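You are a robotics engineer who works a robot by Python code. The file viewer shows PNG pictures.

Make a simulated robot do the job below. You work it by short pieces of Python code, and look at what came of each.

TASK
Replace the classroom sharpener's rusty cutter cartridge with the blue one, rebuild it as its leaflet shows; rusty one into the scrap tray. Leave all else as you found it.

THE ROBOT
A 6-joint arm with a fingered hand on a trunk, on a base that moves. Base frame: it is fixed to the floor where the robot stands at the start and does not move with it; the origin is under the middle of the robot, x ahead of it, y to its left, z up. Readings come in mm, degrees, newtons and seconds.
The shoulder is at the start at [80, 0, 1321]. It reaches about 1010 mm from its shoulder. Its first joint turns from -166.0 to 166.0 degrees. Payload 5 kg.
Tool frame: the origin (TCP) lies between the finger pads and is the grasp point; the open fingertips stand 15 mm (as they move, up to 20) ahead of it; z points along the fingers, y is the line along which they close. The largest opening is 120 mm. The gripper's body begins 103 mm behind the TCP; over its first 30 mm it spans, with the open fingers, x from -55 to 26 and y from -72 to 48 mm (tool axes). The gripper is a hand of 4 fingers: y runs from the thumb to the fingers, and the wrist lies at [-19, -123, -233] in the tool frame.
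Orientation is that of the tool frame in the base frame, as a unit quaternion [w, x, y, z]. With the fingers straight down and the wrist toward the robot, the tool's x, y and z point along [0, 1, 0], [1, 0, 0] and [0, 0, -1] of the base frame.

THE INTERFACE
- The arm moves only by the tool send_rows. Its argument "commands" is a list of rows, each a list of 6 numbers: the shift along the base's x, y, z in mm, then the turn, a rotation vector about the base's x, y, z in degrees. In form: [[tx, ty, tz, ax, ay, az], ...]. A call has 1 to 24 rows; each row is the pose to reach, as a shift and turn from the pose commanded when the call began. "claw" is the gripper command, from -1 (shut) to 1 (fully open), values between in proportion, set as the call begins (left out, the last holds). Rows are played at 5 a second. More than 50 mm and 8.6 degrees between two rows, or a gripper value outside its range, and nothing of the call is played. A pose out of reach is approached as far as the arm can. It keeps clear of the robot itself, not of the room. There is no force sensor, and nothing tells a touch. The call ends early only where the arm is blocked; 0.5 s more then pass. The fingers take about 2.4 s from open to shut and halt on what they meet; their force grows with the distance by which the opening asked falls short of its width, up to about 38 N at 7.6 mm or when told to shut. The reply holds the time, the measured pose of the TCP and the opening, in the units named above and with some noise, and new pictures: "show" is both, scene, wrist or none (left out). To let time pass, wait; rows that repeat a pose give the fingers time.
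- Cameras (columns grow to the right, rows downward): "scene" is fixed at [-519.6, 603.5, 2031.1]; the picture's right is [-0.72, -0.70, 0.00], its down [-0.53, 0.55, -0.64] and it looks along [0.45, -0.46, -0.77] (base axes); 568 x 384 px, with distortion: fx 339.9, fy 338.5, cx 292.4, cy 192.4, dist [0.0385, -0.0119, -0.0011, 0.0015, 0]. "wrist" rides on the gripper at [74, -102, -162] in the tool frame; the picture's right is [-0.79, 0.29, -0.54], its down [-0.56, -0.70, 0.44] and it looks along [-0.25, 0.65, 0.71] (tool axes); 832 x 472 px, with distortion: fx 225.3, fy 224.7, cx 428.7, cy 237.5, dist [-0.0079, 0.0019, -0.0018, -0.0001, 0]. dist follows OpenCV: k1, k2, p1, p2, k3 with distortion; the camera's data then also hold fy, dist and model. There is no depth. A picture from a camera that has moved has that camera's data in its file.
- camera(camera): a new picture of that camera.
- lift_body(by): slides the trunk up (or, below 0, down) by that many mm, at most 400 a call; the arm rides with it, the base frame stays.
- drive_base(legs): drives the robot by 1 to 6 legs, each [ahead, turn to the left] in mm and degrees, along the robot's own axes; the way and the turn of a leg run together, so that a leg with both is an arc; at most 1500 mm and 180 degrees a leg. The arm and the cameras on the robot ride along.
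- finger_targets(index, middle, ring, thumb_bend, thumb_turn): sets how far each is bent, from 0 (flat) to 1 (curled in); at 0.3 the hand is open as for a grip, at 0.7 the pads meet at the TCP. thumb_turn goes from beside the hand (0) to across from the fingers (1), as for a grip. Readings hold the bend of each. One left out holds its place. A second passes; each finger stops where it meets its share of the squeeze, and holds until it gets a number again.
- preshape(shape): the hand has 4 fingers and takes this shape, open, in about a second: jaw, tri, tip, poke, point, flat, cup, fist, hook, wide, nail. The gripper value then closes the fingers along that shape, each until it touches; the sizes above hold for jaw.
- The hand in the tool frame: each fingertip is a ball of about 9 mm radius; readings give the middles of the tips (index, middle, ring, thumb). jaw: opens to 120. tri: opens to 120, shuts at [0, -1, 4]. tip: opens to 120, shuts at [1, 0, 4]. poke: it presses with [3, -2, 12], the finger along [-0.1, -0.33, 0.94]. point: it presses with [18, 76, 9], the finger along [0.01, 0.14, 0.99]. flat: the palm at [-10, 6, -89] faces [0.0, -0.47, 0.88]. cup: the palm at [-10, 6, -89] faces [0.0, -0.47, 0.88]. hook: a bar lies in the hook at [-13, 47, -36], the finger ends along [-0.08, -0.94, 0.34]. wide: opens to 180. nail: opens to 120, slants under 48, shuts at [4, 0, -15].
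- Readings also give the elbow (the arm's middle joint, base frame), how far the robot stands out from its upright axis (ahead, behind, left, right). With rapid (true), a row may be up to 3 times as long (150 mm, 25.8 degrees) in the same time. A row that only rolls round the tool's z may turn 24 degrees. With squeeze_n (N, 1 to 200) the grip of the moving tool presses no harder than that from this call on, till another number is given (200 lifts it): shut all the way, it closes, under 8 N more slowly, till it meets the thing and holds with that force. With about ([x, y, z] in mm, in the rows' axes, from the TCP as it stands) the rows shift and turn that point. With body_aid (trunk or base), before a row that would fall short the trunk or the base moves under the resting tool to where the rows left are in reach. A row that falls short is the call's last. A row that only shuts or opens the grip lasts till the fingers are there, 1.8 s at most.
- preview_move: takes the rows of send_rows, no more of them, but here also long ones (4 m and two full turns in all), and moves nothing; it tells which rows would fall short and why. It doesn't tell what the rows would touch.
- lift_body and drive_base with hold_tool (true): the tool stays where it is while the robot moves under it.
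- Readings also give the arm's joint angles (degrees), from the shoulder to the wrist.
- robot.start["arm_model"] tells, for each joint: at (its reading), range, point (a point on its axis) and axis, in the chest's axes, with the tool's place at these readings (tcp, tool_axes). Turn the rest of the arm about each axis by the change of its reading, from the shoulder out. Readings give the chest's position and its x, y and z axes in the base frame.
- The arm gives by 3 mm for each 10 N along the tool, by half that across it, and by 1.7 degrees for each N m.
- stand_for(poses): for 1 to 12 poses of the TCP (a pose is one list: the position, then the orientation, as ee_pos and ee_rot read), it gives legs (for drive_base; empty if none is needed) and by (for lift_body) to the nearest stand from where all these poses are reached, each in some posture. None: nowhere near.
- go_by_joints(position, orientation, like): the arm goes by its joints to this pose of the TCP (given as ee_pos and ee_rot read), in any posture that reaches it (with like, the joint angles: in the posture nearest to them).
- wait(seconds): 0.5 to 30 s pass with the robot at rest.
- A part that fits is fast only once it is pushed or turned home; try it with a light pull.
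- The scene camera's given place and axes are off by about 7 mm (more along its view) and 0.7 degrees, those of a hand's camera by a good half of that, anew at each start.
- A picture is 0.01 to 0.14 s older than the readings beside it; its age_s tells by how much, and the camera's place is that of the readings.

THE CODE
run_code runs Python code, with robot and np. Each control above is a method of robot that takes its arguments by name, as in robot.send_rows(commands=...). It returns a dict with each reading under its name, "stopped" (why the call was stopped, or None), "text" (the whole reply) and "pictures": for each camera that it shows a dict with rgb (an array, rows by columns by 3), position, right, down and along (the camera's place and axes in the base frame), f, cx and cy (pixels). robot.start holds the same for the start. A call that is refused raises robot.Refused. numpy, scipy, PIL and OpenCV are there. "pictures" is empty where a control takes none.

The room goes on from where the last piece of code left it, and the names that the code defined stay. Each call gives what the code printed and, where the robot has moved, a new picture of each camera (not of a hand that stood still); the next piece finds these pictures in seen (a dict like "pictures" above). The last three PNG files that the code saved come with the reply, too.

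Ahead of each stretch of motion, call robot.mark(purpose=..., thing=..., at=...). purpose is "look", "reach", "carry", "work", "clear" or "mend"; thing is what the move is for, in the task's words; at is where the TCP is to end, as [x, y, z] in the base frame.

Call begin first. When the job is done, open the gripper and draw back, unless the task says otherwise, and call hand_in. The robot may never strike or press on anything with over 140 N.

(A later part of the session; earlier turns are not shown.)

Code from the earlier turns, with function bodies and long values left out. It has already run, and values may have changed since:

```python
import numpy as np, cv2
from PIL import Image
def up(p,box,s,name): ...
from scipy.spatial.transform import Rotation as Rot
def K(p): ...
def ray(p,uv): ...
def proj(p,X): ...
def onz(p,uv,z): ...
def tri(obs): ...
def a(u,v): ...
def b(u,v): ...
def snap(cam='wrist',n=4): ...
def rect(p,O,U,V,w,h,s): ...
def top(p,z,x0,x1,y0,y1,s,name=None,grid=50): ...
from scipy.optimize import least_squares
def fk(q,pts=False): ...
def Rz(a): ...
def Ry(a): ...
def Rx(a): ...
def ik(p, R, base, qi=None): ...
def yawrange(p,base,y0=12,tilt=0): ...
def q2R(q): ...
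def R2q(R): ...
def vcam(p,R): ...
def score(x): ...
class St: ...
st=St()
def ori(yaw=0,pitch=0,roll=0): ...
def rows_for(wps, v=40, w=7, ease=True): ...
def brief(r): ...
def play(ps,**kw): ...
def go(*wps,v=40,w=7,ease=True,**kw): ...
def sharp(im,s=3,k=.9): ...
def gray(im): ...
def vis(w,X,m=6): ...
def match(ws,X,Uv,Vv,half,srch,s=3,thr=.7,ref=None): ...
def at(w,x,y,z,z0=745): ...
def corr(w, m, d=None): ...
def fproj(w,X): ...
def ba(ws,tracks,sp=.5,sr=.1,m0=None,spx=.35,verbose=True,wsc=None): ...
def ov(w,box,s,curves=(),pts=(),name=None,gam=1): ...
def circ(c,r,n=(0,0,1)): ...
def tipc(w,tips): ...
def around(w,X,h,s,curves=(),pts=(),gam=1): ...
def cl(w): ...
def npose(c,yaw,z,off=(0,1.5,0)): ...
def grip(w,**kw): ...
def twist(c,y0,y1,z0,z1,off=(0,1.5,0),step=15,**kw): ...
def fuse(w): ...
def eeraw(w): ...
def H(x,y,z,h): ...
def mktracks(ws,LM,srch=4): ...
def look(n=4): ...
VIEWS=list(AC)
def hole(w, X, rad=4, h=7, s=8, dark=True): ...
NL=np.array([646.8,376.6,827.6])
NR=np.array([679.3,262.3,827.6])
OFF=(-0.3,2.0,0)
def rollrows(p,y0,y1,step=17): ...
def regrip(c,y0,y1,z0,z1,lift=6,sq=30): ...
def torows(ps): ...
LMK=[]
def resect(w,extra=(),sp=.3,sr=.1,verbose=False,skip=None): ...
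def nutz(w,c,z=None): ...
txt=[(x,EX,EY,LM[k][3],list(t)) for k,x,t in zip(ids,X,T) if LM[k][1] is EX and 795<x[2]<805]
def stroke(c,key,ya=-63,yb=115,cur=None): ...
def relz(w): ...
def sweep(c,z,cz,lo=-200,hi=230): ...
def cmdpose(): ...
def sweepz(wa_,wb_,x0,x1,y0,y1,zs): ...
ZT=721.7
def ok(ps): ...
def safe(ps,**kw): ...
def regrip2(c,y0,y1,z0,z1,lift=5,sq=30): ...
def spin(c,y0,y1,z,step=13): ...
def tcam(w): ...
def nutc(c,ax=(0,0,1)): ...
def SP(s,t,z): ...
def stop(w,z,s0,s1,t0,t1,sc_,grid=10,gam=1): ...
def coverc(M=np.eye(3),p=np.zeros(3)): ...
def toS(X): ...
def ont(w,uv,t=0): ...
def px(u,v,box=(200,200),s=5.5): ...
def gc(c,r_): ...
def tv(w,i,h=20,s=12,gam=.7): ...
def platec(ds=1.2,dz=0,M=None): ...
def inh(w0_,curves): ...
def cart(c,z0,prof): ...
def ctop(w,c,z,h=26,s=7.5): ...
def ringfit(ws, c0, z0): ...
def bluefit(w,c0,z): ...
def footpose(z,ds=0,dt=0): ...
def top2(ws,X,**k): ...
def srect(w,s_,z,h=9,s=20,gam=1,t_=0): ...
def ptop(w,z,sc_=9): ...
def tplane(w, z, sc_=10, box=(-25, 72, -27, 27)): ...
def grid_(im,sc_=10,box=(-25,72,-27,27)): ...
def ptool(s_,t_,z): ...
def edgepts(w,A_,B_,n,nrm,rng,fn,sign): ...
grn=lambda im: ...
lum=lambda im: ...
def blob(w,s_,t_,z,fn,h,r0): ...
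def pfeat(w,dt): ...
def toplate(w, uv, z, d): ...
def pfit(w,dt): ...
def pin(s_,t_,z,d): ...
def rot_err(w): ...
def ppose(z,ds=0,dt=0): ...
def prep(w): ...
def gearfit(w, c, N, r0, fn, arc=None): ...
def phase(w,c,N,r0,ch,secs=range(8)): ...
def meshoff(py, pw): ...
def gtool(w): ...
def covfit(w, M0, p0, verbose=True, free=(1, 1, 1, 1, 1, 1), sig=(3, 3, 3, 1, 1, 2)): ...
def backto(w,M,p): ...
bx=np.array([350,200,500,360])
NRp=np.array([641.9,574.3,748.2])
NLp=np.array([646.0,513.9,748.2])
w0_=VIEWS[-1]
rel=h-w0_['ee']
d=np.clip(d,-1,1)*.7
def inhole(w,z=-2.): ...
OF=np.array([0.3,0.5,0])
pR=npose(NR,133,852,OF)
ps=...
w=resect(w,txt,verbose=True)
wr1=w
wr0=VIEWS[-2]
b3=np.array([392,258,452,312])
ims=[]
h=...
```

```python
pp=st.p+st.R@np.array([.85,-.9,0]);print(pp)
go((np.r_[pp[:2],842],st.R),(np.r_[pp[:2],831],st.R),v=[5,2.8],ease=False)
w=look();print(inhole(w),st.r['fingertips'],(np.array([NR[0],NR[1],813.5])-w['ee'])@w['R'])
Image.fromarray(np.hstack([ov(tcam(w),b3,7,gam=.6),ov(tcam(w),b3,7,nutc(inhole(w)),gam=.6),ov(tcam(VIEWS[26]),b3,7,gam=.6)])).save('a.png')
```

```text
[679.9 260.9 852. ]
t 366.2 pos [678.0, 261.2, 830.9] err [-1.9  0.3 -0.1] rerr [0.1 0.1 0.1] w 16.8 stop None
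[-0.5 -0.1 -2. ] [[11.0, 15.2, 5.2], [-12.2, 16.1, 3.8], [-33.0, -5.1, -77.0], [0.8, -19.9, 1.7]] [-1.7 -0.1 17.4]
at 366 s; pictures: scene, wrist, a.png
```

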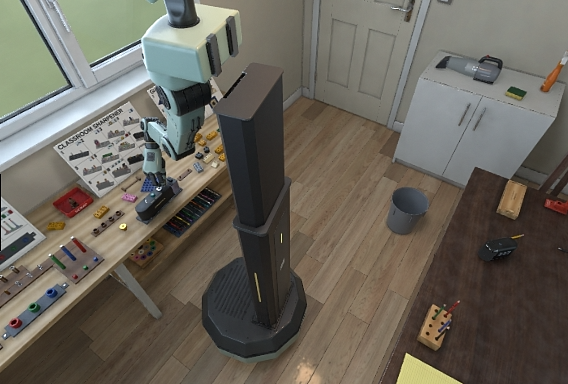

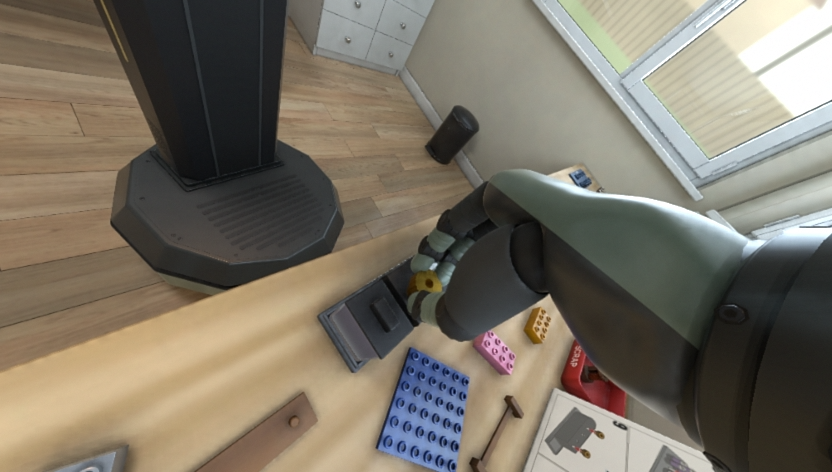

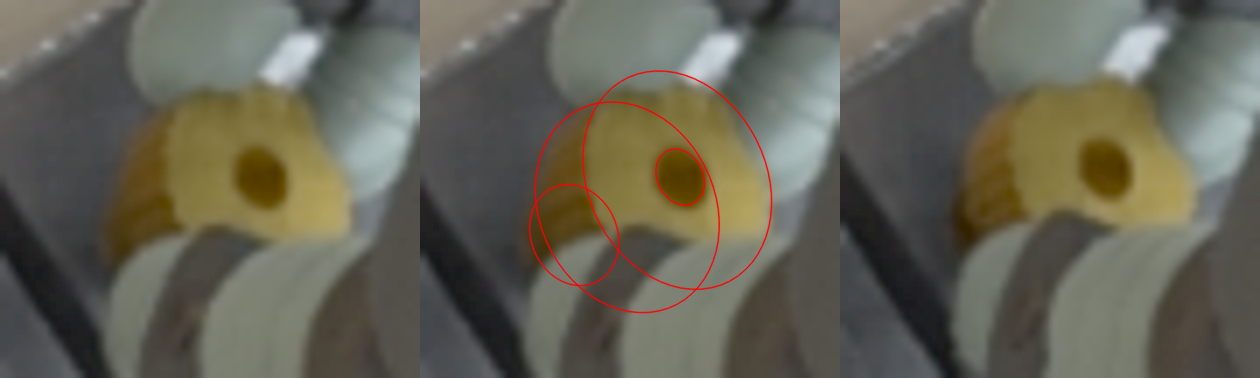

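```python
print(cmdpose(),st.p)
def spin2(y0,y1,z,off,step=13):
    global OFF
    o=OFF;OFF=tuple(off)
    try: return spin(None,y0,y1,z,step)
    finally: OFF=o
robot.mark(purpose="work",thing="right thumb nut",at=[679.3,262.3,827.0])
print(ok([(np.r_[st.p[:2],828.],ori(y)) for y in np.linspace(133,-133,20)]))
go((np.r_[st.p[:2],828.7],st.R),ease=False)
w=look(2);print(inhole(w))
spin2(133,-133,827.8,(-.5,-.1,0))
w=look();print(inhole(w),st.r['fingertips'],(np.array([NR[0],NR[1],813.5])-w['ee'])@w['R'])
w=resect(w,txt,verbose=True);print(w['ee'],nutz(w,NR,831))
Image.fromarray(np.hstack([ov(tcam(w),b3,7,gam=.6),ov(tcam(w),b3,7,nutc(inhole(w)),gam=.6)])).save('a.png')
```

```text
[679.6 260.7 830.7] [679.9 260.9 831. ]
True
t 366.6 pos [678.0, 261.2, 830.6] err [-1.9  0.3  1.9] rerr [0.1 0.1 0.1] w 16.8 stop None
[-0.5  0.2 -2. ]
t 371.6 pos [679.7, 262.2, 829.9] err [-0.9  1.4  2.1] rerr [-0.1 -0.2  0.1] w 15.8 stop None
[-1.7 -0.8 -2. ] [[10.8, 14.2, 3.4], [-11.0, 16.4, 3.3], [-33.0, -5.1, -77.0], [-1.9, -19.8, 2.8]] [-0.4  0.2 16.4]
resect 3 [0.34, -0.33, 0.16, -0.01, -0.14, 0.08]
[680.  261.9 830.1] (np.float64(829.62), [-0.35, 1.77])
at 372 s; pictures: scene, wrist, a.png
```

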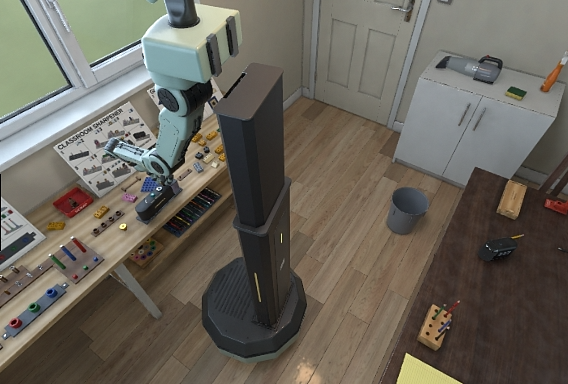

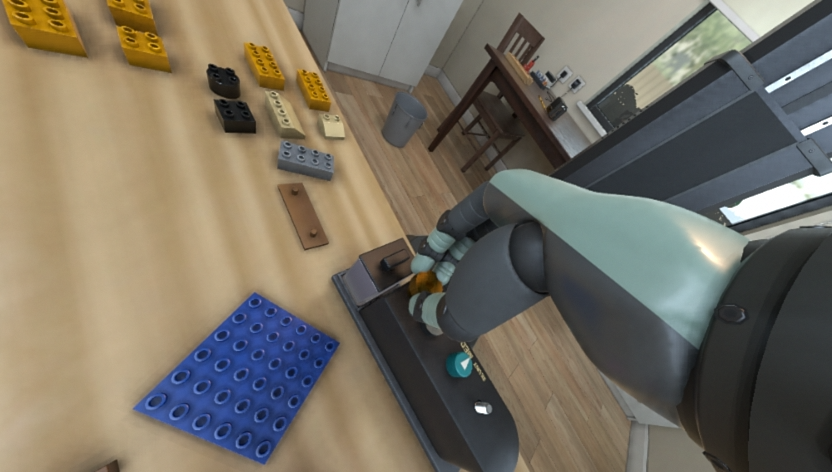

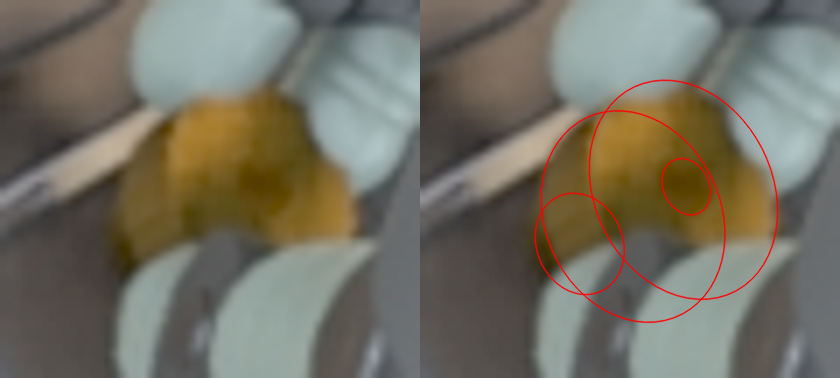

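```python
OG=np.array([-.5,1.2,0])
def regrip3(c,y0,y1,z1,lift=4,sq=30):
    play([(st.p.copy(),st.R.copy())],claw=cl(38))
    mid=np.array([c[0],c[1],z1+lift])
    play([(mid,ori(y0))]+rollrows(mid,y0,y1,step=19)+[npose(c,y1,z1,OG)])
    return grip(0,squeeze_n=sq)
def chk(c,z):
    w=look(3);ih=inhole(w);w=resect(w,txt);print('  inhole',ih,'tips',st.r['fingertips'][0],st.r['fingertips'][1],st.r['fingertips'][3],'ee',w['ee'],nutz(w,c,z));return w
cR=NR[:2]+[.7,-.7]
regrip3(cR,-133,133,829.7);w1=chk(NR,831)
spin2(133,-133,828.6,OG);w2=chk(NR,830)
regrip3(cR,-133,133,828.8);w3=chk(NR,830)
spin2(133,-133,827.7,OG);w4=chk(NR,829)
Image.fromarray(np.hstack([ov(v,b3,6,[circ([NR[0],NR[1],z],14),circ([NR[0],NR[1],z],3.6)],gam=.6) for v,z in((w1,831.2),(w2,830.3),(w3,830.3),(w4,829.4))])).save('a.png')
```

```text
t 373.1 pos [681.2, 261.7, 828.9] err [0.6 0.9 1.1] rerr [ 0.1 -0.1  0.1] w 40.0 stop None
t 377.7 pos [680.7, 261.2, 830.2] err [0.2 0.8 0.5] rerr [0.2 0.1 0.1] w 40.5 stop None
t 379.6 pos [678.6, 260.7, 828.7] err [-1.9  0.3 -1. ] rerr [ 0.2  0.2 -0.1] w 18.1 stop None
  inhole [-1.3  2.4 -2. ] tips [12.0, 16.8, 4.2] [-11.0, 20.1, 4.1] [-0.2, -17.6, 2.9] ee [678.6 260.7 828.7] (np.float64(832.29), [-1.21, -0.17])
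t 384.7 pos [681.7, 262.5, 829.2] err [0.5 0.4 0.6] rerr [-0.2 -0.3 -0.2] w 18.0 stop None
  inhole [-2.4  1.4 -2. ] tips [10.6, 16.3, 4.7] [-11.9, 19.4, 4.0] [-1.6, -17.5, 3.2] ee [682.3 262.8 829.1] (np.float64(830.5), [-0.21, 1.02])
t 386.2 pos [681.2, 262.1, 828.0] err [ 0.  -0.  -0.6] rerr [-0.1  0.   0.1] w 40.3 stop None
t 390.7 pos [680.6, 259.6, 829.1] err [ 0.1 -0.8  0.3] rerr [-0.1 -0.   0.1] w 40.3 stop None
t 392.6 pos [680.9, 259.8, 828.2] err [ 0.4 -0.6 -0.6] rerr [-0.1  0.1  0.1] w 22.8 stop None
  inhole [-1.8  3.5 -2. ] tips [12.0, 19.0, 3.7] [-10.5, 20.5, 4.4] [0.9, -16.6, 2.8] ee [681.2 259.9 828.4] (np.float64(831.91), [1.01, 0.15])
t 397.6 pos [682.8, 263.2, 828.4] err [1.6 1.1 0.7] rerr [-0.5 -0.6  0.1] w 18.7 stop None
  inhole [-3.1  2.1 -2. ] tips [10.0, 16.7, 3.9] [-12.0, 19.2, 3.3] [-1.1, -18.2, 2.2] ee [682.9 263.1 828.3] (np.float64(830.25), [-0.28, 1.31])
at 398 s; pictures: scene, wrist, a.png
```

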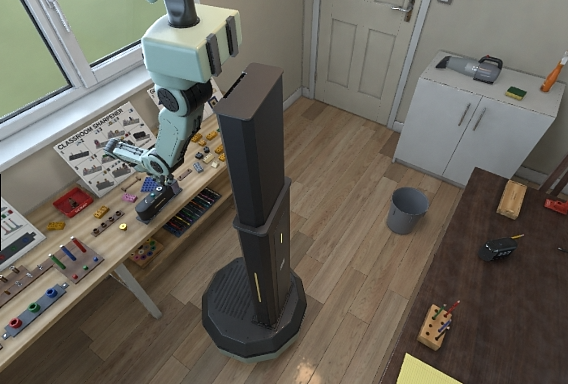

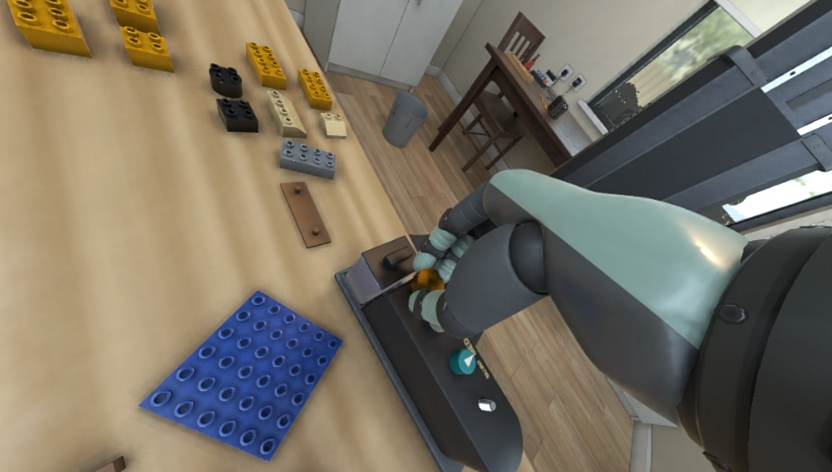

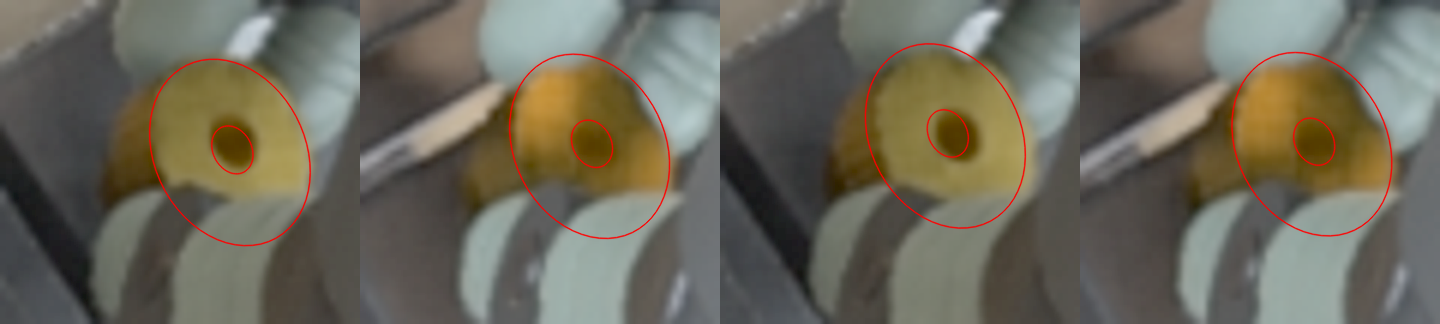

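```python
for i in range(22,30):
    v=VIEWS[i];print(i,v['ee'].round(1),round(np.degrees(np.arctan2(v['R'][1,1],v['R'][0,1])),1),inhole(v).round(1))
print(len(VIEWS),len(LMK))
```

```text
22 [680.7 262.7 828.4] -134.9 [-0.6 -0.3 -2. ]
23 [680.  260.7 829. ] 133.2 [-0.1  0.7 -2. ]
24 [678.9 260.  829.6] 132.8 [-2.9  0.8 -2. ]
25 [680.7 260.3 831.3] 132.8 [ 0.3  0.7 -2. ]
26 [679.6 259.8 831.5] 133.2 [-0.7  1.4 -2. ]
27 [680.1 261.6 833.9] 132.8 [ 1.   0.2 -2. ]
28 [682.  261.  838.6] 133.1 [-0.4  2.1 -2. ]
29 [681.6 260.4 859.1] 133.1 [-1.1  1.9 -2. ]
112 69
at 398 s; pictures: none, as the robot has not moved
```

```python
def polymask(w,pts):
    m=np.zeros(w['rgb'].shape[:2],np.uint8);cv2.fillPoly(m,[fproj(w,np.array(pts,float)).round().astype(np.int32)],255);return m
HANDM=np.zeros((472,832),np.uint8)
cv2.fillPoly(HANDM,[np.array([(398,272),(412,235),(445,192),(490,160),(540,160),(640,190),(740,220),(832,218),(832,472),(680,472),(665,410),(560,315),(520,325),(470,355),(435,352),(400,325)],np.int32)],255)
def relpose(ref,w,show=False):
    g0=cv2.cvtColor(ref['rgb'],cv2.COLOR_RGB2GRAY);g1=cv2.cvtColor(w['rgb'],cv2.COLOR_RGB2GRAY)
    def nrm(g):
        g=g.astype(np.float32);m=cv2.GaussianBlur(g,(0,0),8);s=np.sqrt(cv2.GaussianBlur((g-m)**2,(0,0),8))+4
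        return np.clip((g-m)/s*45+128,0,255).astype(np.uint8)
    topm=polymask(ref,[SP(s,t,800) for s,t in((-56,-31),(180,-31),(180,31),(-56,31))])
    body=cv2.dilate(polymask(ref,[SP(s,t,ZT) for s,t in((-75,-40),(195,-40),(195,40),(-75,40))])|topm,np.ones((15,15),np.uint8))
    uu,vv=np.meshgrid(np.arange(0,832,4),np.arange(0,472,4))
    tab=np.zeros((472,832),np.uint8)
    for u,v in zip(uu.ravel(),vv.ravel()):
        pass
    P=[];U=[]
    pts=cv2.goodFeaturesToTrack(g0,500,.004,6,mask=255-HANDM).reshape(-1,2)
    for p in pts:
        iu,iv=int(p[0]),int(p[1])
        if topm[iv,iu]: X=onz(ref,p,800)
        elif body[iv,iu]: continue
        else:
            o,d=ray(ref,p)
            if d[2]>-.2: continue
            X=onz(ref,p,ZT+5)
            if toS(X)[1]<-70 or toS(X)[1]>280: continue
        P.append(X);U.append(p)
    P=np.array(P);U=np.array(U,np.float32)
    Q0=fproj(w,P).astype(np.float32)
    Q,s_,e_=cv2.calcOpticalFlowPyrLK(nrm(g0),nrm(g1),U.reshape(-1,1,2),Q0.reshape(-1,1,2).copy(),winSize=(11,11),maxLevel=1,flags=cv2.OPTFLOW_USE_INITIAL_FLOW,criteria=(3,50,.003))
    Q=Q.reshape(-1,2);k=(s_.ravel()>0)&(np.linalg.norm(Q-Q0,axis=1)<5);P=P[k];Q=Q[k];piv=w['ee']
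    def mk(d):
        Rr=Rot.from_rotvec(d[3:],degrees=True).as_matrix();o=dict(w)
        o.update(position=piv+Rr@(w['position']-piv)+d[:3],right=Rr@w['right'],down=Rr@w['down'],along=Rr@w['along'],ee=piv+d[:3],R=Rr@w['R']);return o
    def f(d):
        e=((fproj(mk(d),P)-Q)/.12).ravel();return np.r_[d/[2,2,2,.5,.5,.5],np.sign(e)*np.sqrt(4*np.log1p(e*e/4))]
    d=least_squares(f,np.zeros(6)).x;o=mk(d)
    if show:print('   n',len(P),(P[:,2]>790).sum(),d.round(2),np.median(np.abs(fproj(o,P)-Q)).round(2))
    return o
ref133=VIEWS[25]
seq=[('v23',VIEWS[23]),('v24',VIEWS[24]),('v25',VIEWS[25]),('v26',VIEWS[26]),('v27',VIEWS[27]),('on',VIEWS[-7]),('press',VIEWS[-6]),('w1',VIEWS[-4]),('w3',VIEWS[-2])]
for n,v in seq:
    o=relpose(ref133,v,True);print(n,o['ee'],nutz(o,NR,830))
for n,v in (('s1',VIEWS[-5]),('w2',VIEWS[-3]),('w4',VIEWS[-1]),('v22',VIEWS[22])):
    o=relpose(VIEWS[22],v,True);print(n,o['ee'],nutz(o,NR,830))
```

```text
n 136 8 [ 0.6 -1.3  0.9  0.1  0.1  0.2] 0.09
v23 [680.6 259.4 830. ] (np.float64(829.0), [0.48, 0.07])
   n 132 8 [ 0.6 -1.3  0.6 -0.1 -0.   0.1] 0.11
v24 [679.5 258.7 830.2] (np.float64(830.69), [1.63, 0.19])
   n 141 8 [ 0.  0.  0. -0.  0.  0.] 0.0
v25 [680.7 260.3 831.3] (np.float64(831.1), [0.45, 0.06])
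   n 137 8 [ 0.9 -0.6  0.5 -0.1  0.1  0.2] 0.08
v26 [680.5 259.2 832. ] (np.float64(831.85), [0.51, 0.08])
   n 135 7 [ 0.9 -1.   0.2 -0.1  0.3  0.2] 0.09
v27 [681.1 260.6 834.1] (np.float64(833.14), [0.56, 0.08])
   n 121 8 [1.4 0.1 1.3 0.  0.  0.1] 0.08
on [679.4 261.3 832.2] (np.float64(833.16), [0.41, 0.06])
   n 120 8 [1.5 0.  1.4 0.1 0.1 0.1] 0.08
press [679.5 261.2 832. ] (np.float64(833.19), [0.31, 0.04])
   n 117 8 [ 1.7 -1.   1.8 -0.1  0.1  0.1] 0.07
w1 [680.3 259.7 830.5] (np.float64(832.5), [0.33, 0.05])
   n 124 8 [ 0.  -0.9  0.6  0.   0.   0.1] 0.09
w3 [680.9 258.9 828.8] (np.float64(831.16), [0.66, 0.1])
   n 236 19 [ 0.  -0.9  0.9 -0.1 -0.   0.1] 0.15
s1 [679.7 261.3 830.8] (np.float64(830.35), [-0.31, 1.58])
   n 235 19 [-0.1  0.1 -0.1  0.1  0.   0.1] 0.13
w2 [681.6 262.7 829.1] (np.float64(830.98), [-0.22, 1.06])
   n 234 19 [-1.  -0.4 -0.3  0.1 -0.   0. ] 0.14
w4 [681.8 262.8 828. ] (np.float64(831.32), [-0.27, 1.25])
   n 241 19 [ 0.  0.  0. -0.  0. -0.] 0.0
v22 [680.7 262.7 828.4] (np.float64(828.72), [-0.14, 0.81])
at 398 s; pictures: none, as the robot has not moved
```

```python
OG=np.array([-1.0,1.5,0])
regrip3(cR,-133,133,828.3);w5=look();o=relpose(ref133,w5,True);print('before 4',nutz(o,NR,830))
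spin2(133,-133,827.3,OG)
regrip3(cR,-133,133,827.8);w6=look(6);o=relpose(ref133,w6,True);print('before 5',nutz(o,NR,830),st.r['fingertips'])
Image.fromarray(np.hstack([ov(v,bx,3,gam=.6) for v in (w5,w6,VIEWS[23])])).save('a.png')
```

```text
t 399.4 pos [682.3, 261.6, 828.7] err [ 1.1 -0.5  1. ] rerr [ 0.1 -0.1  0.1] w 39.2 stop None
t 403.8 pos [679.8, 260.1, 829.2] err [-0.5  0.3  0.9] rerr [ 0.5  0.1 -0.2] w 39.1 stop None
t 405.5 pos [680.5, 258.7, 828.1] err [ 0.2 -1.1 -0.2] rerr [ 0.2  0.1 -0.2] w 21.7 stop None
   n 124 8 [-0.6 -0.1  0.9 -0.   0.2  0.1] 0.09
before 4 (np.float64(830.5), [0.57, 0.08])
t 410.6 pos [683.5, 262.5, 828.7] err [1.7 0.5 1.4] rerr [ 0.  -0.3 -0.2] w 18.4 stop None
t 412.2 pos [680.3, 262.3, 827.3] err [-1.5  0.3  0. ] rerr [ 0.3  0.  -0.1] w 37.6 stop None
t 416.8 pos [679.9, 260.2, 827.8] err [-0.4  0.4  0. ] rerr [ 0.  -0.1 -0.1] w 37.5 stop None
t 418.8 pos [679.2, 260.5, 828.0] err [-1.1  0.7  0.2] rerr [ 0.  -0.1 -0.2] w 17.2 stop None
   n 119 8 [ 1.5 -0.9 -0.  -0.   0.2  0.2] 0.08
before 5 (np.float64(829.52), [0.5, 0.07]) [[11.0, 17.0, 4.8], [-12.4, 19.2, 3.6], [-32.7, -7.1, -75.9], [-0.2, -18.1, 3.4]]
at 419 s; pictures: scene, wrist, a.png
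```

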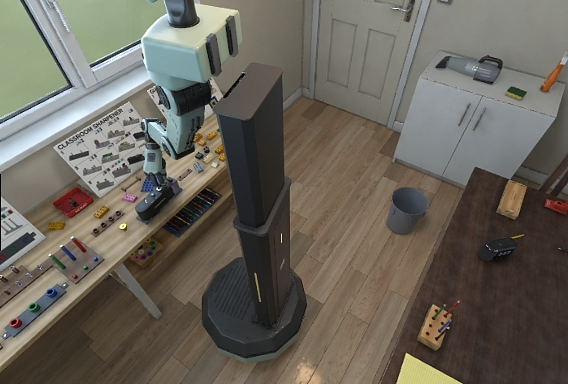

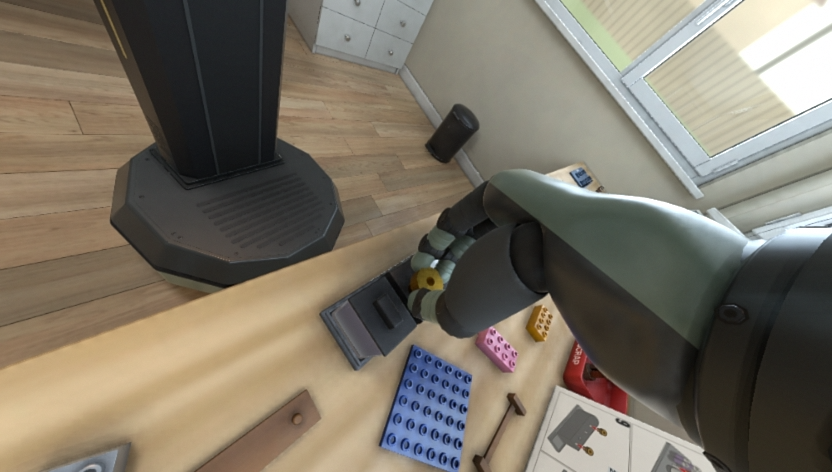

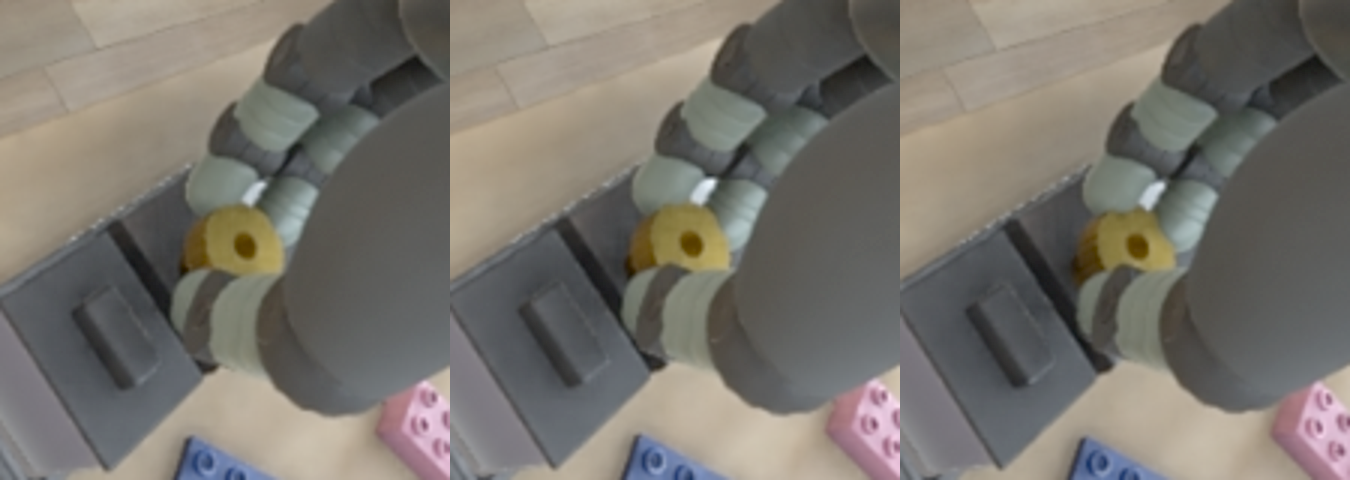

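```python
spin2(133,-133,826.9,OG);w7=look();print(st.r['fingertips'])
o=relpose(VIEWS[22],w7,True)
Image.fromarray(np.hstack([ov(v,np.array([300,200,560,472]),2.2,coverc()[::2],gam=.6) for v in (o,VIEWS[22])])).save('b.png')
regrip3(cR,-133,133,827.2);w8=look(6);o=relpose(ref133,w8,True);print('before 6',nutz(o,NR,829),st.r['fingertips'])
Image.fromarray(np.hstack([ov(v,bx,3,gam=.6) for v in (w6,w8,VIEWS[23])])).save('a.png')
```

```text
t 423.8 pos [681.7, 263.5, 827.1] err [-0.1  1.5  0.2] rerr [-0.1 -0.2  0.3] w 16.7 stop None
[[11.7, 15.7, 4.2], [-13.6, 18.5, 4.2], [-33.2, -5.0, -77.0], [-0.5, -18.5, 4.1]]
   n 235 19 [ 0.1 -0.6 -0.1 -0.1  0.1 -0. ] 0.14
t 426.0 pos [681.3, 262.4, 825.9] err [-0.5  0.4 -1. ] rerr [-0.1 -0.1  0.3] w 40.6 stop None
t 430.6 pos [679.8, 260.0, 827.9] err [-0.5  0.2  0.7] rerr [ 0.4 -0.1  0.2] w 40.6 stop None
t 432.7 pos [679.7, 259.5, 827.7] err [-0.6 -0.3  0.5] rerr [ 0.2 -0.2 -0.1] w 18.5 stop None
   n 123 8 [ 0.7 -0.6  0.2 -0.   0.2  0.2] 0.08
before 6 (np.float64(828.71), [0.52, 0.07]) [[12.4, 17.8, 4.8], [-12.4, 20.5, 3.7], [-33.3, -7.6, -71.8], [-0.5, -16.9, 2.5]]
at 433 s; pictures: scene, wrist, b.png, a.png
```

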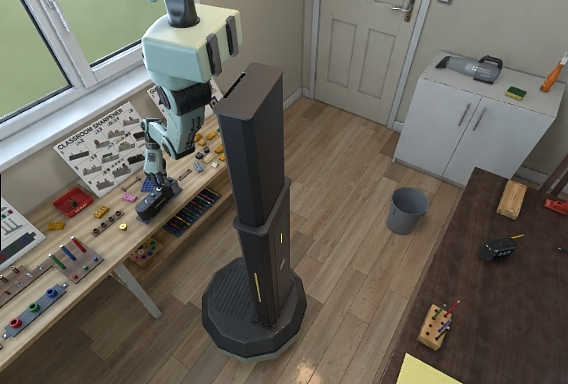

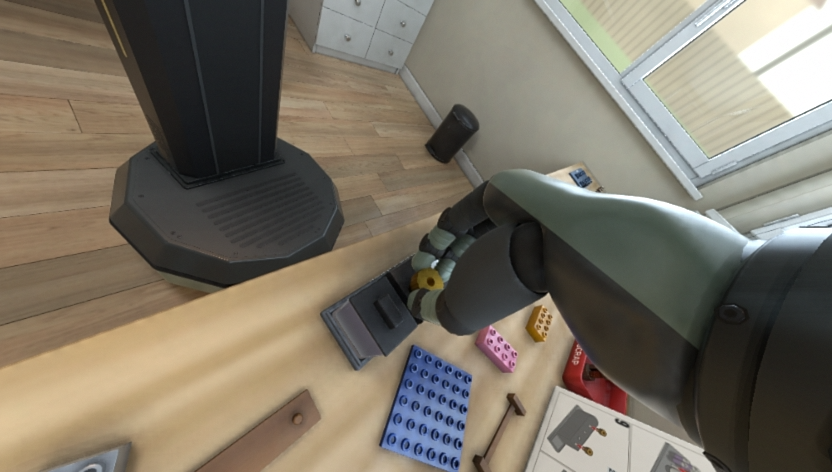

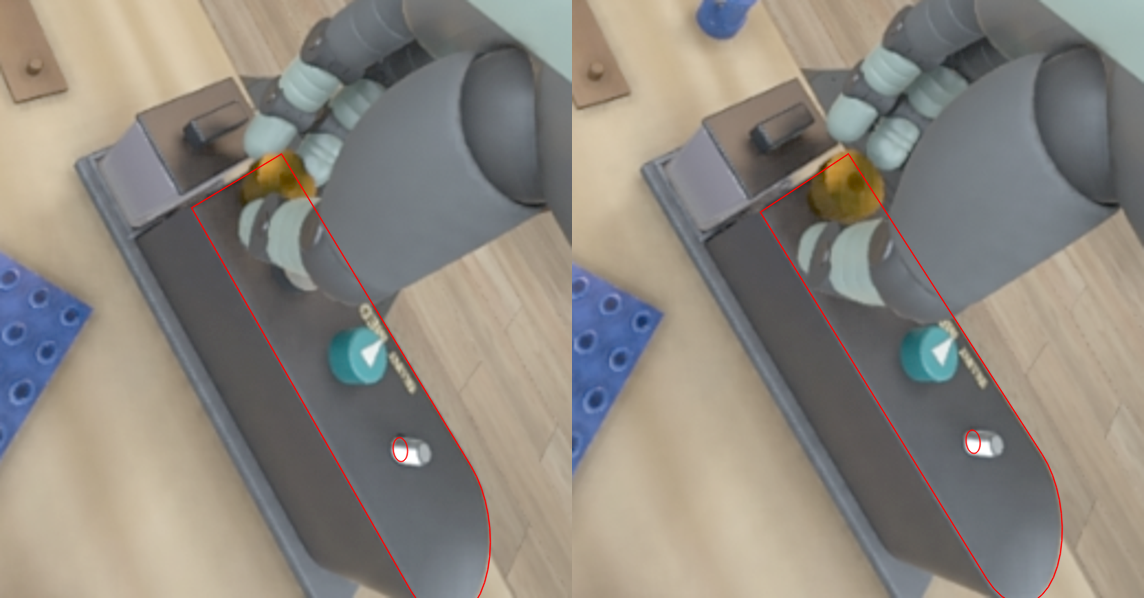

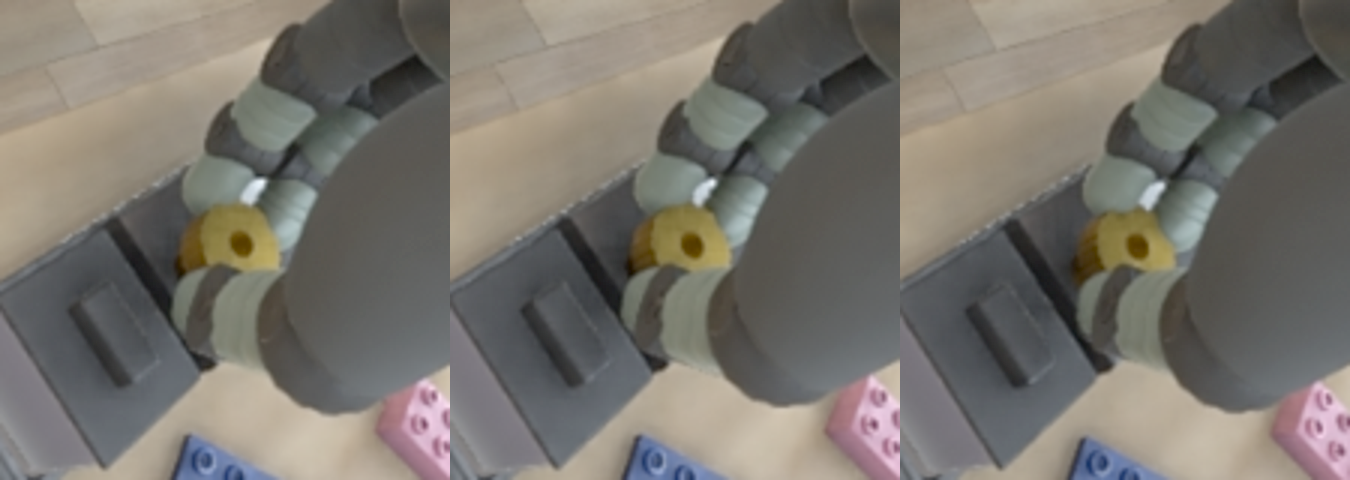

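```python
def covoff(w):
    w=resect(w,skip=None);out=[]
    for x,u,v,h,vs in txt:
        d=(w['position']-x);d/=np.linalg.norm(d)
        best=max(vs,key=lambda i:d@(VIEWS[i]['position']-x)/np.linalg.norm(VIEWS[i]['position']-x))
        t=match([VIEWS[best],w],x,u,v,h,7,thr=.6,ref=0)
        if 1 in t: out.append((round(toS(x)[0]),(toS(onz(w,t[1],x[2]))-toS(x))[:2].round(1).tolist()))
    return w,out
def tstep(y0,y1,z):
    spin2(y0,y1,z,OG,step=10);w=look(3);o,c=covoff(w)
    print('  yaw',y1,'cover',c,'rot',Rot.from_matrix(o['R']@st.R.T).as_rotvec(degrees=True).round(2),'tips',st.r['fingertips'][0],st.r['fingertips'][1],st.r['fingertips'][3],'inhole',inhole(w));return o,c
o,c=tstep(133,30,826.8)
Image.fromarray(ov(o,np.array([230,140,560,380]),3,coverc()[::2],gam=.7)).save('a.png')
```

```text
t 435.6 pos [675.2, 262.1, 826.4] err [-3.   0.4 -0.4] rerr [0.2 0.1 0.1] w 17.1 stop None
  yaw 30 cover [(75, [-0.3, -0.4]), (59, [-0.3, -0.4]), (106, [-0.3, -0.5])] rot [-0.   0.   0.2] tips [11.9, 17.0, 4.5] [-12.3, 18.9, 4.1] [-0.3, -16.2, 3.0] inhole [-1.8  1.5 -2. ]
at 436 s; pictures: scene, wrist, a.png
```

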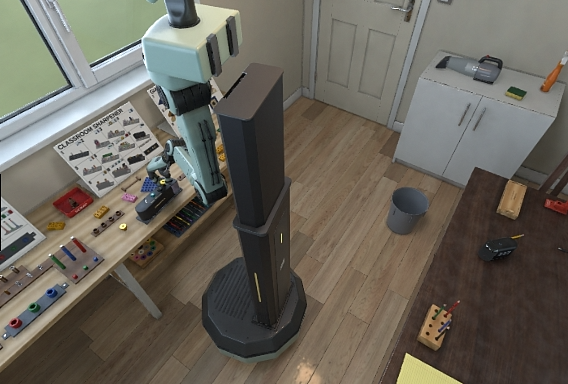

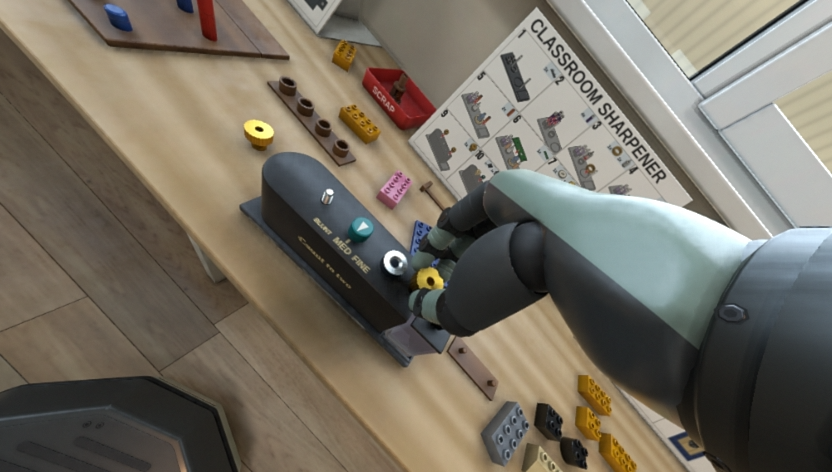

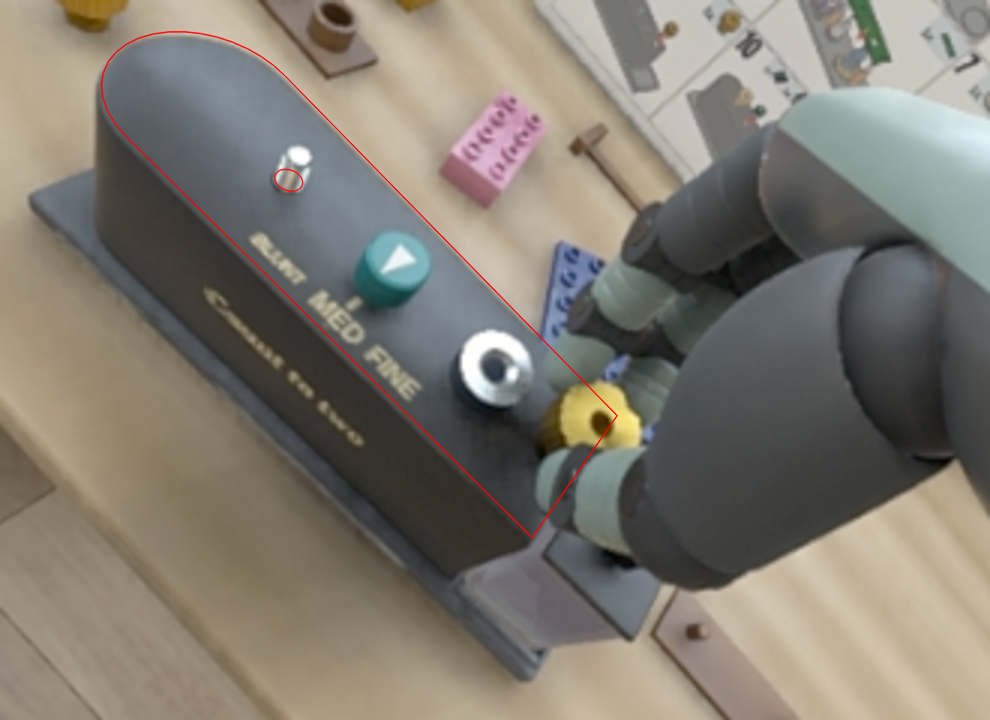

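```python
y=30
while y>-70:
    o,c=tstep(y,y-25,826.7);y-=25
    rz=Rot.from_matrix(o['R']@st.R.T).as_rotvec(degrees=True)[2]
    if abs(rz)>.55 or len(c)==0 or max(abs(v[1][1]+.4) for v in c)>.9: break
print(y)
Image.fromarray(ov(o,np.array([230,100,560,380]),3,coverc()[::2],gam=.7)).save('a.png')
```

```text
t 436.9 pos [676.3, 263.5, 827.5] err [-2.1  1.   0.8] rerr [0.2 0.  0.1] w 17.2 stop None
  yaw 5 cover [(75, [-0.4, -0.1]), (59, [-0.4, -0.1]), (106, [-0.4, -0.2])] rot [ 0.  -0.1  0.1] tips [11.9, 17.0, 4.5] [-12.3, 18.9, 4.1] [-0.2, -17.6, 2.9] inhole [-0.8  2.3 -2. ]
t 438.0 pos [676.8, 264.9, 826.3] err [-2.1  1.8 -0.4] rerr [ 0.3 -0.4 -0.1] w 17.2 stop None
  yaw -20 cover [(75, [-0.1, -0.5]), (59, [0.0, -0.4]), (106, [-0.2, -0.5])] rot [ 0.2 -0.3  0. ] tips [11.9, 17.0, 4.5] [-12.3, 18.9, 4.1] [-0.2, -17.6, 2.9] inhole [-1.3  2.3 -2. ]
t 439.2 pos [680.8, 264.8, 826.5] err [ 1.2  1.4 -0.2] rerr [ 0.1 -0.6  0.2] w 16.5 stop None
  yaw -45 cover [(75, [-0.1, -0.0]), (106, [-0.4, -0.2])] rot [ 0.3 -0.4  0.2] tips [11.5, 16.5, 5.2] [-10.8, 18.6, 4.0] [-2.5, -17.1, 3.3] inhole [-1.6  1.1 -2. ]
t 440.3 pos [681.4, 266.5, 826.9] err [1.  3.1 0.2] rerr [ 0.2 -0.4  0.7] w 16.9 stop None
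  yaw -70 cover [(106, [0.3, -0.9])] rot [ 0.2 -0.4  0.7] tips [9.8, 16.3, 4.5] [-11.4, 19.9, 4.9] [-3.9, -16.6, 2.8] inhole [-3.   1.9 -2. ]
-70
at 440 s; pictures: scene, wrist, a.png
```

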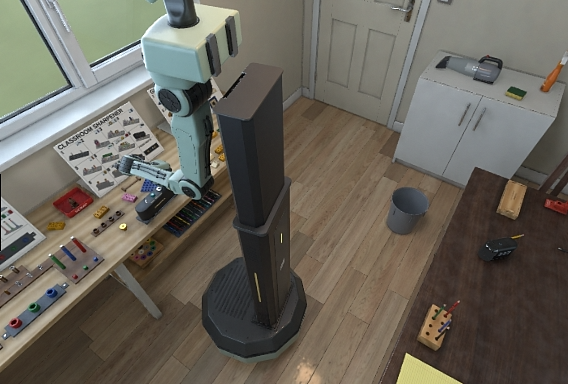

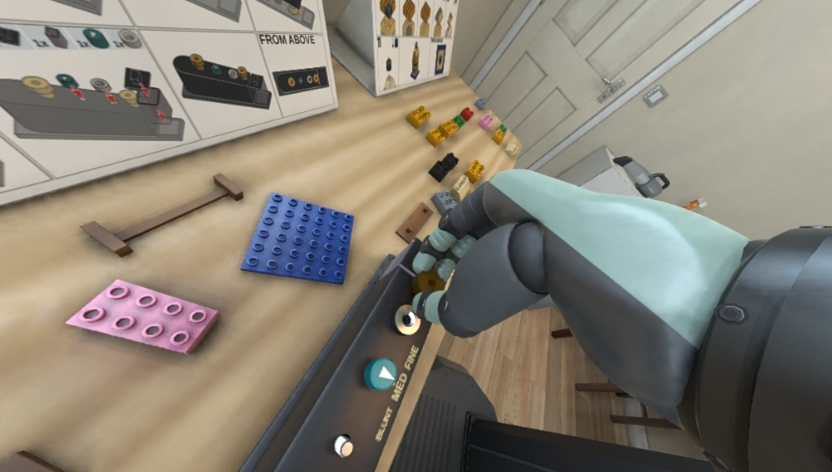

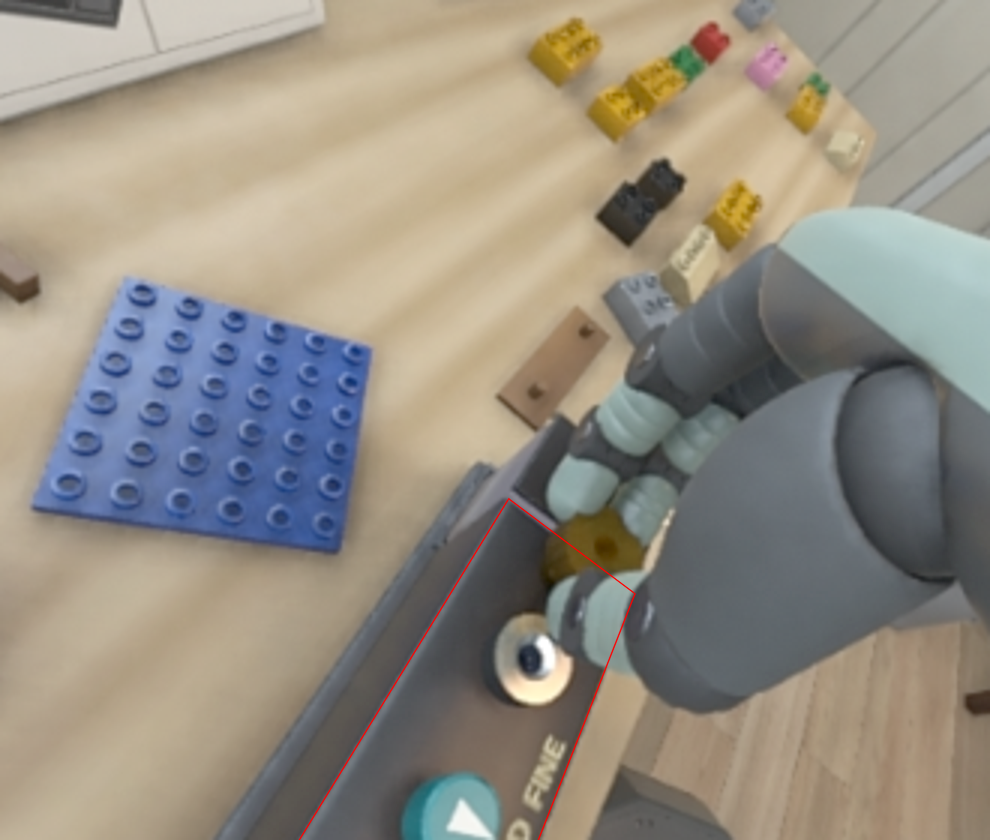

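```python
oa=o
o,c=tstep(-70,-90,826.7)
Image.fromarray(np.hstack([ov(tcam(v),b3,9,gam=.55) for v in (oa,o)])).save('a.png')
```

```text
t 441.2 pos [683.7, 266.0, 827.0] err [2.7 2.9 0.3] rerr [-0.  -0.5  0.9] w 17.1 stop None
  yaw -90 cover [(106, [1.2, -0.3])] rot [ 0.1 -0.4  1.1] tips [10.0, 15.3, 3.8] [-11.3, 20.6, 3.8] [-5.7, -17.7, 2.6] inhole [-3.8  2.  -2. ]
at 441 s; pictures: scene, wrist, a.png
```

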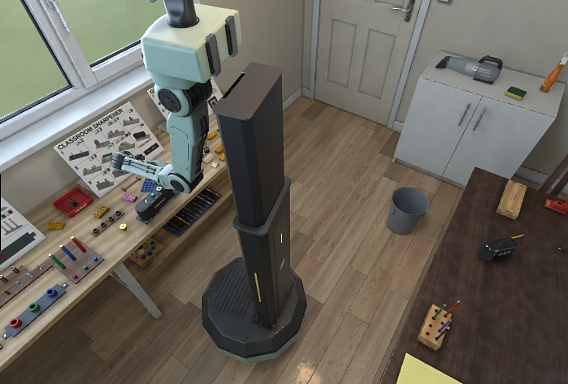

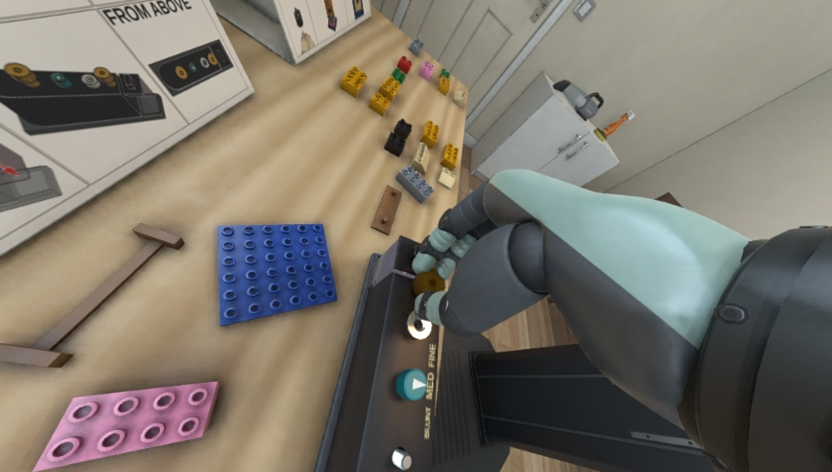

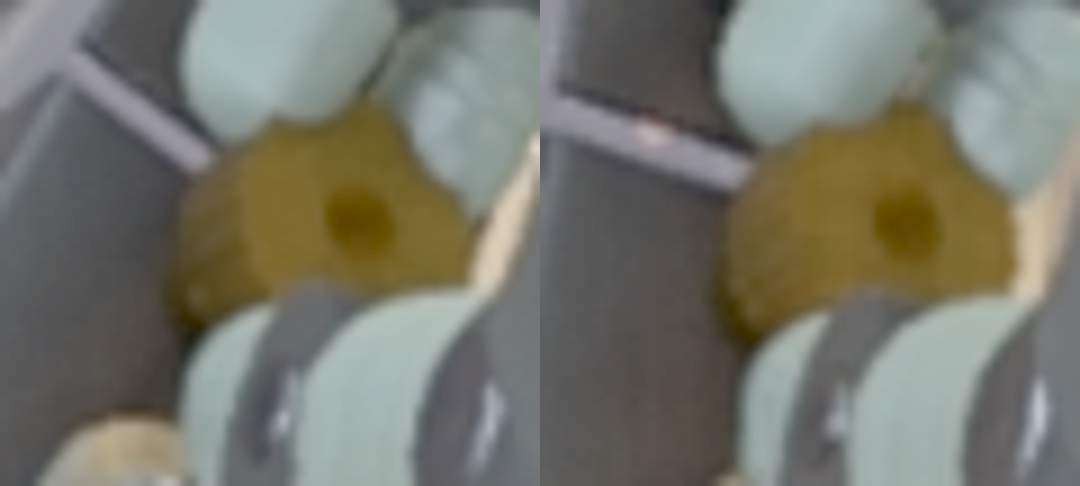

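```python
robot.mark(purpose="clear",thing="right thumb nut",at=[680,263,858])
play([(st.p.copy(),st.R.copy())],claw=cl(44))
tgt=npose(NLp+[.5,0,0],20,746.2,(-.3,2,0))
robot.mark(purpose="reach",thing="left thumb nut",at=tgt[0].round(1).tolist())
ps=rows_for([(np.r_[st.p[:2],852],ori(-84)),(np.array([668,320,862.]),ori(-55)),(np.array([650,440,850.]),ori(-10)),(tgt[0]+[0,-6,55],ori(15)),(tgt[0]+[0,0,28],tgt[1])],v=[18,40,40,35,20],w=8.3)
print(len(ps));safe(ps)
w=look();w0_=w;h=hole(w,NLp,3.5,7);rel=h-w['ee'];print(h,rel,st.R@np.array([-.3,2,0]))
w=resect(w,verbose=True);print(w['ee']-st.p,hole(w,NLp,3.5,7))
Image.fromarray(around(w,NLp,60,5,nutc(NLp,(0,0,-1)))).save('a.png')
```

```text
t 442.9 pos [680.1, 264.4, 826.3] err [-0.9  1.3 -0.4] rerr [0.  0.1 0.1] w 43.1 stop None
16
t 446.6 pos [645.0, 514.3, 773.8] err [ 0.5  0.8 -0.4] rerr [ 0.   0.  -0.2] w 42.5 stop None
[645.5 515.5 748.2] [  0.5   1.2 -25.6] [2.  0.4 0. ]
resect 18 [0.1, -0.56, 0.5, -0.11, -0.13, -0.04]
[0.6 0.2 0.1] [646.  514.8 748.2]
at 447 s; pictures: scene, wrist, a.png
```

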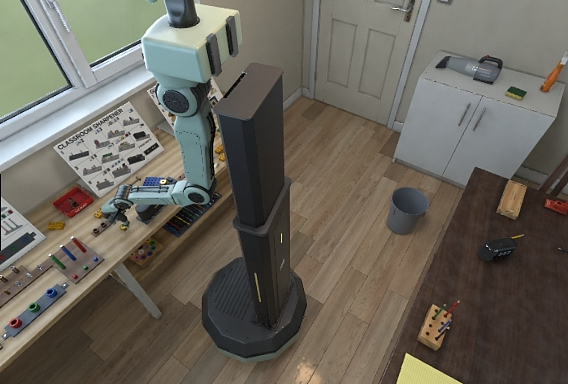

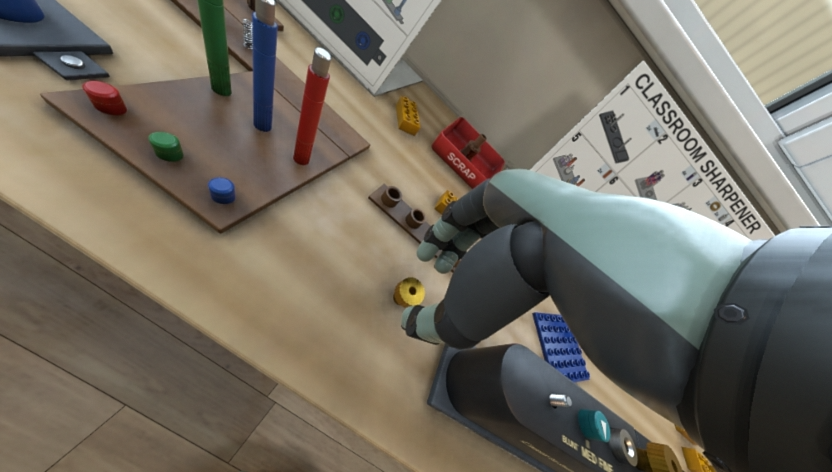

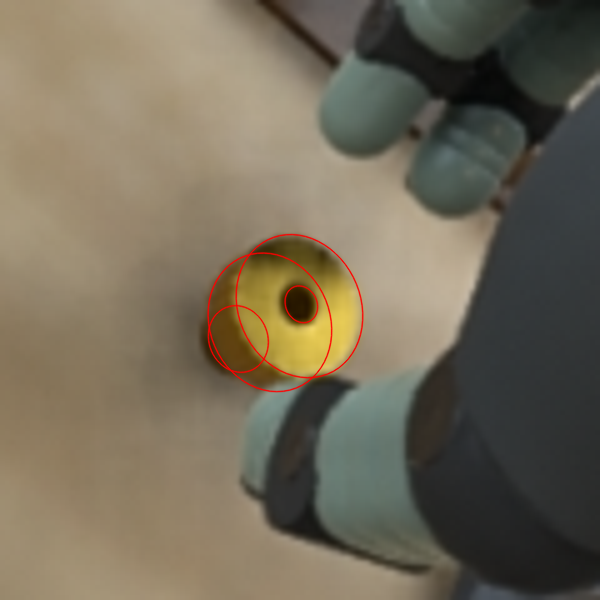

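```python
go((np.r_[st.p[:2]+[-.9,.5],746.2],st.R),v=14)
grip(0,squeeze_n=30)
wl0=look();print(inhole(wl0))
pL=npose(NL+[.4,-.4,0],148,852,(0,.3,0))
robot.mark(purpose="carry",thing="left thumb nut",at=npose(NL,148,830,(0,.3,0))[0].round(1).tolist())
ps=rows_for([(st.p+[0,0,22],ori(22)),(np.array([644,505,825.]),ori(48)),(np.array([645,465,856.]),ori(80)),(np.array([646.5,390,858.]),ori(136)),pL],v=[14,30,30,30,15],w=8.3)
print(len(ps));safe(ps)
w=look();wl1=w;print(st.r['fingertips'],inhole(w),(np.array([NL[0],NL[1],813.5])-w['ee'])@w['R'])
o=relpose(VIEWS[19],w,True);print(o['ee'],(np.array([NL[0],NL[1],813.5])-o['ee'])@o['R'])
ims=[]
for v in (wl0,wl1,VIEWS[19]):
    h=inhole(v);t_=tcam(v);sc_=[(circ([NL[0],NL[1],z],3.2)-v['ee'])@v['R'] for z in (813.5,800.7)]
    ims.append(np.vstack([ov(t_,b3,7,gam=.6),ov(t_,b3,7,nutc(h)+sc_,gam=.6)]))
Image.fromarray(np.hstack(ims)).save('a.png')
```

```text
t 447.7 pos [642.5, 514.1, 745.7] err [-1.1  0.1 -0.5] rerr [-0.1  0.1 -0.2] w 42.5 stop None
t 449.4 pos [642.2, 514.0, 745.8] err [-1.4  0.  -0.4] rerr [-0.1  0.1 -0.2] w 16.0 stop None
[-0.9  1.2 -2. ]
18
t 453.5 pos [646.3, 375.8, 852.5] err [-1.2 -0.2  0.5] rerr [0.3 0.  0.2] w 0.0 stop None
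[[12.7, 1.9, 3.5], [-11.5, -5.8, -3.6], [-32.9, -4.7, -78.0], [1.9, 10.8, -3.4]] [ 2.9  3.1 -2. ] [-0.8 -0.1 39. ]
   n 157 65 [ 0.7  1.3  0.1 -0.2  0.4 -0. ] 0.17
[647.  377.1 852.6] [ 0.4 -0.4 39.1]
at 454 s; pictures: scene, wrist, a.png
```

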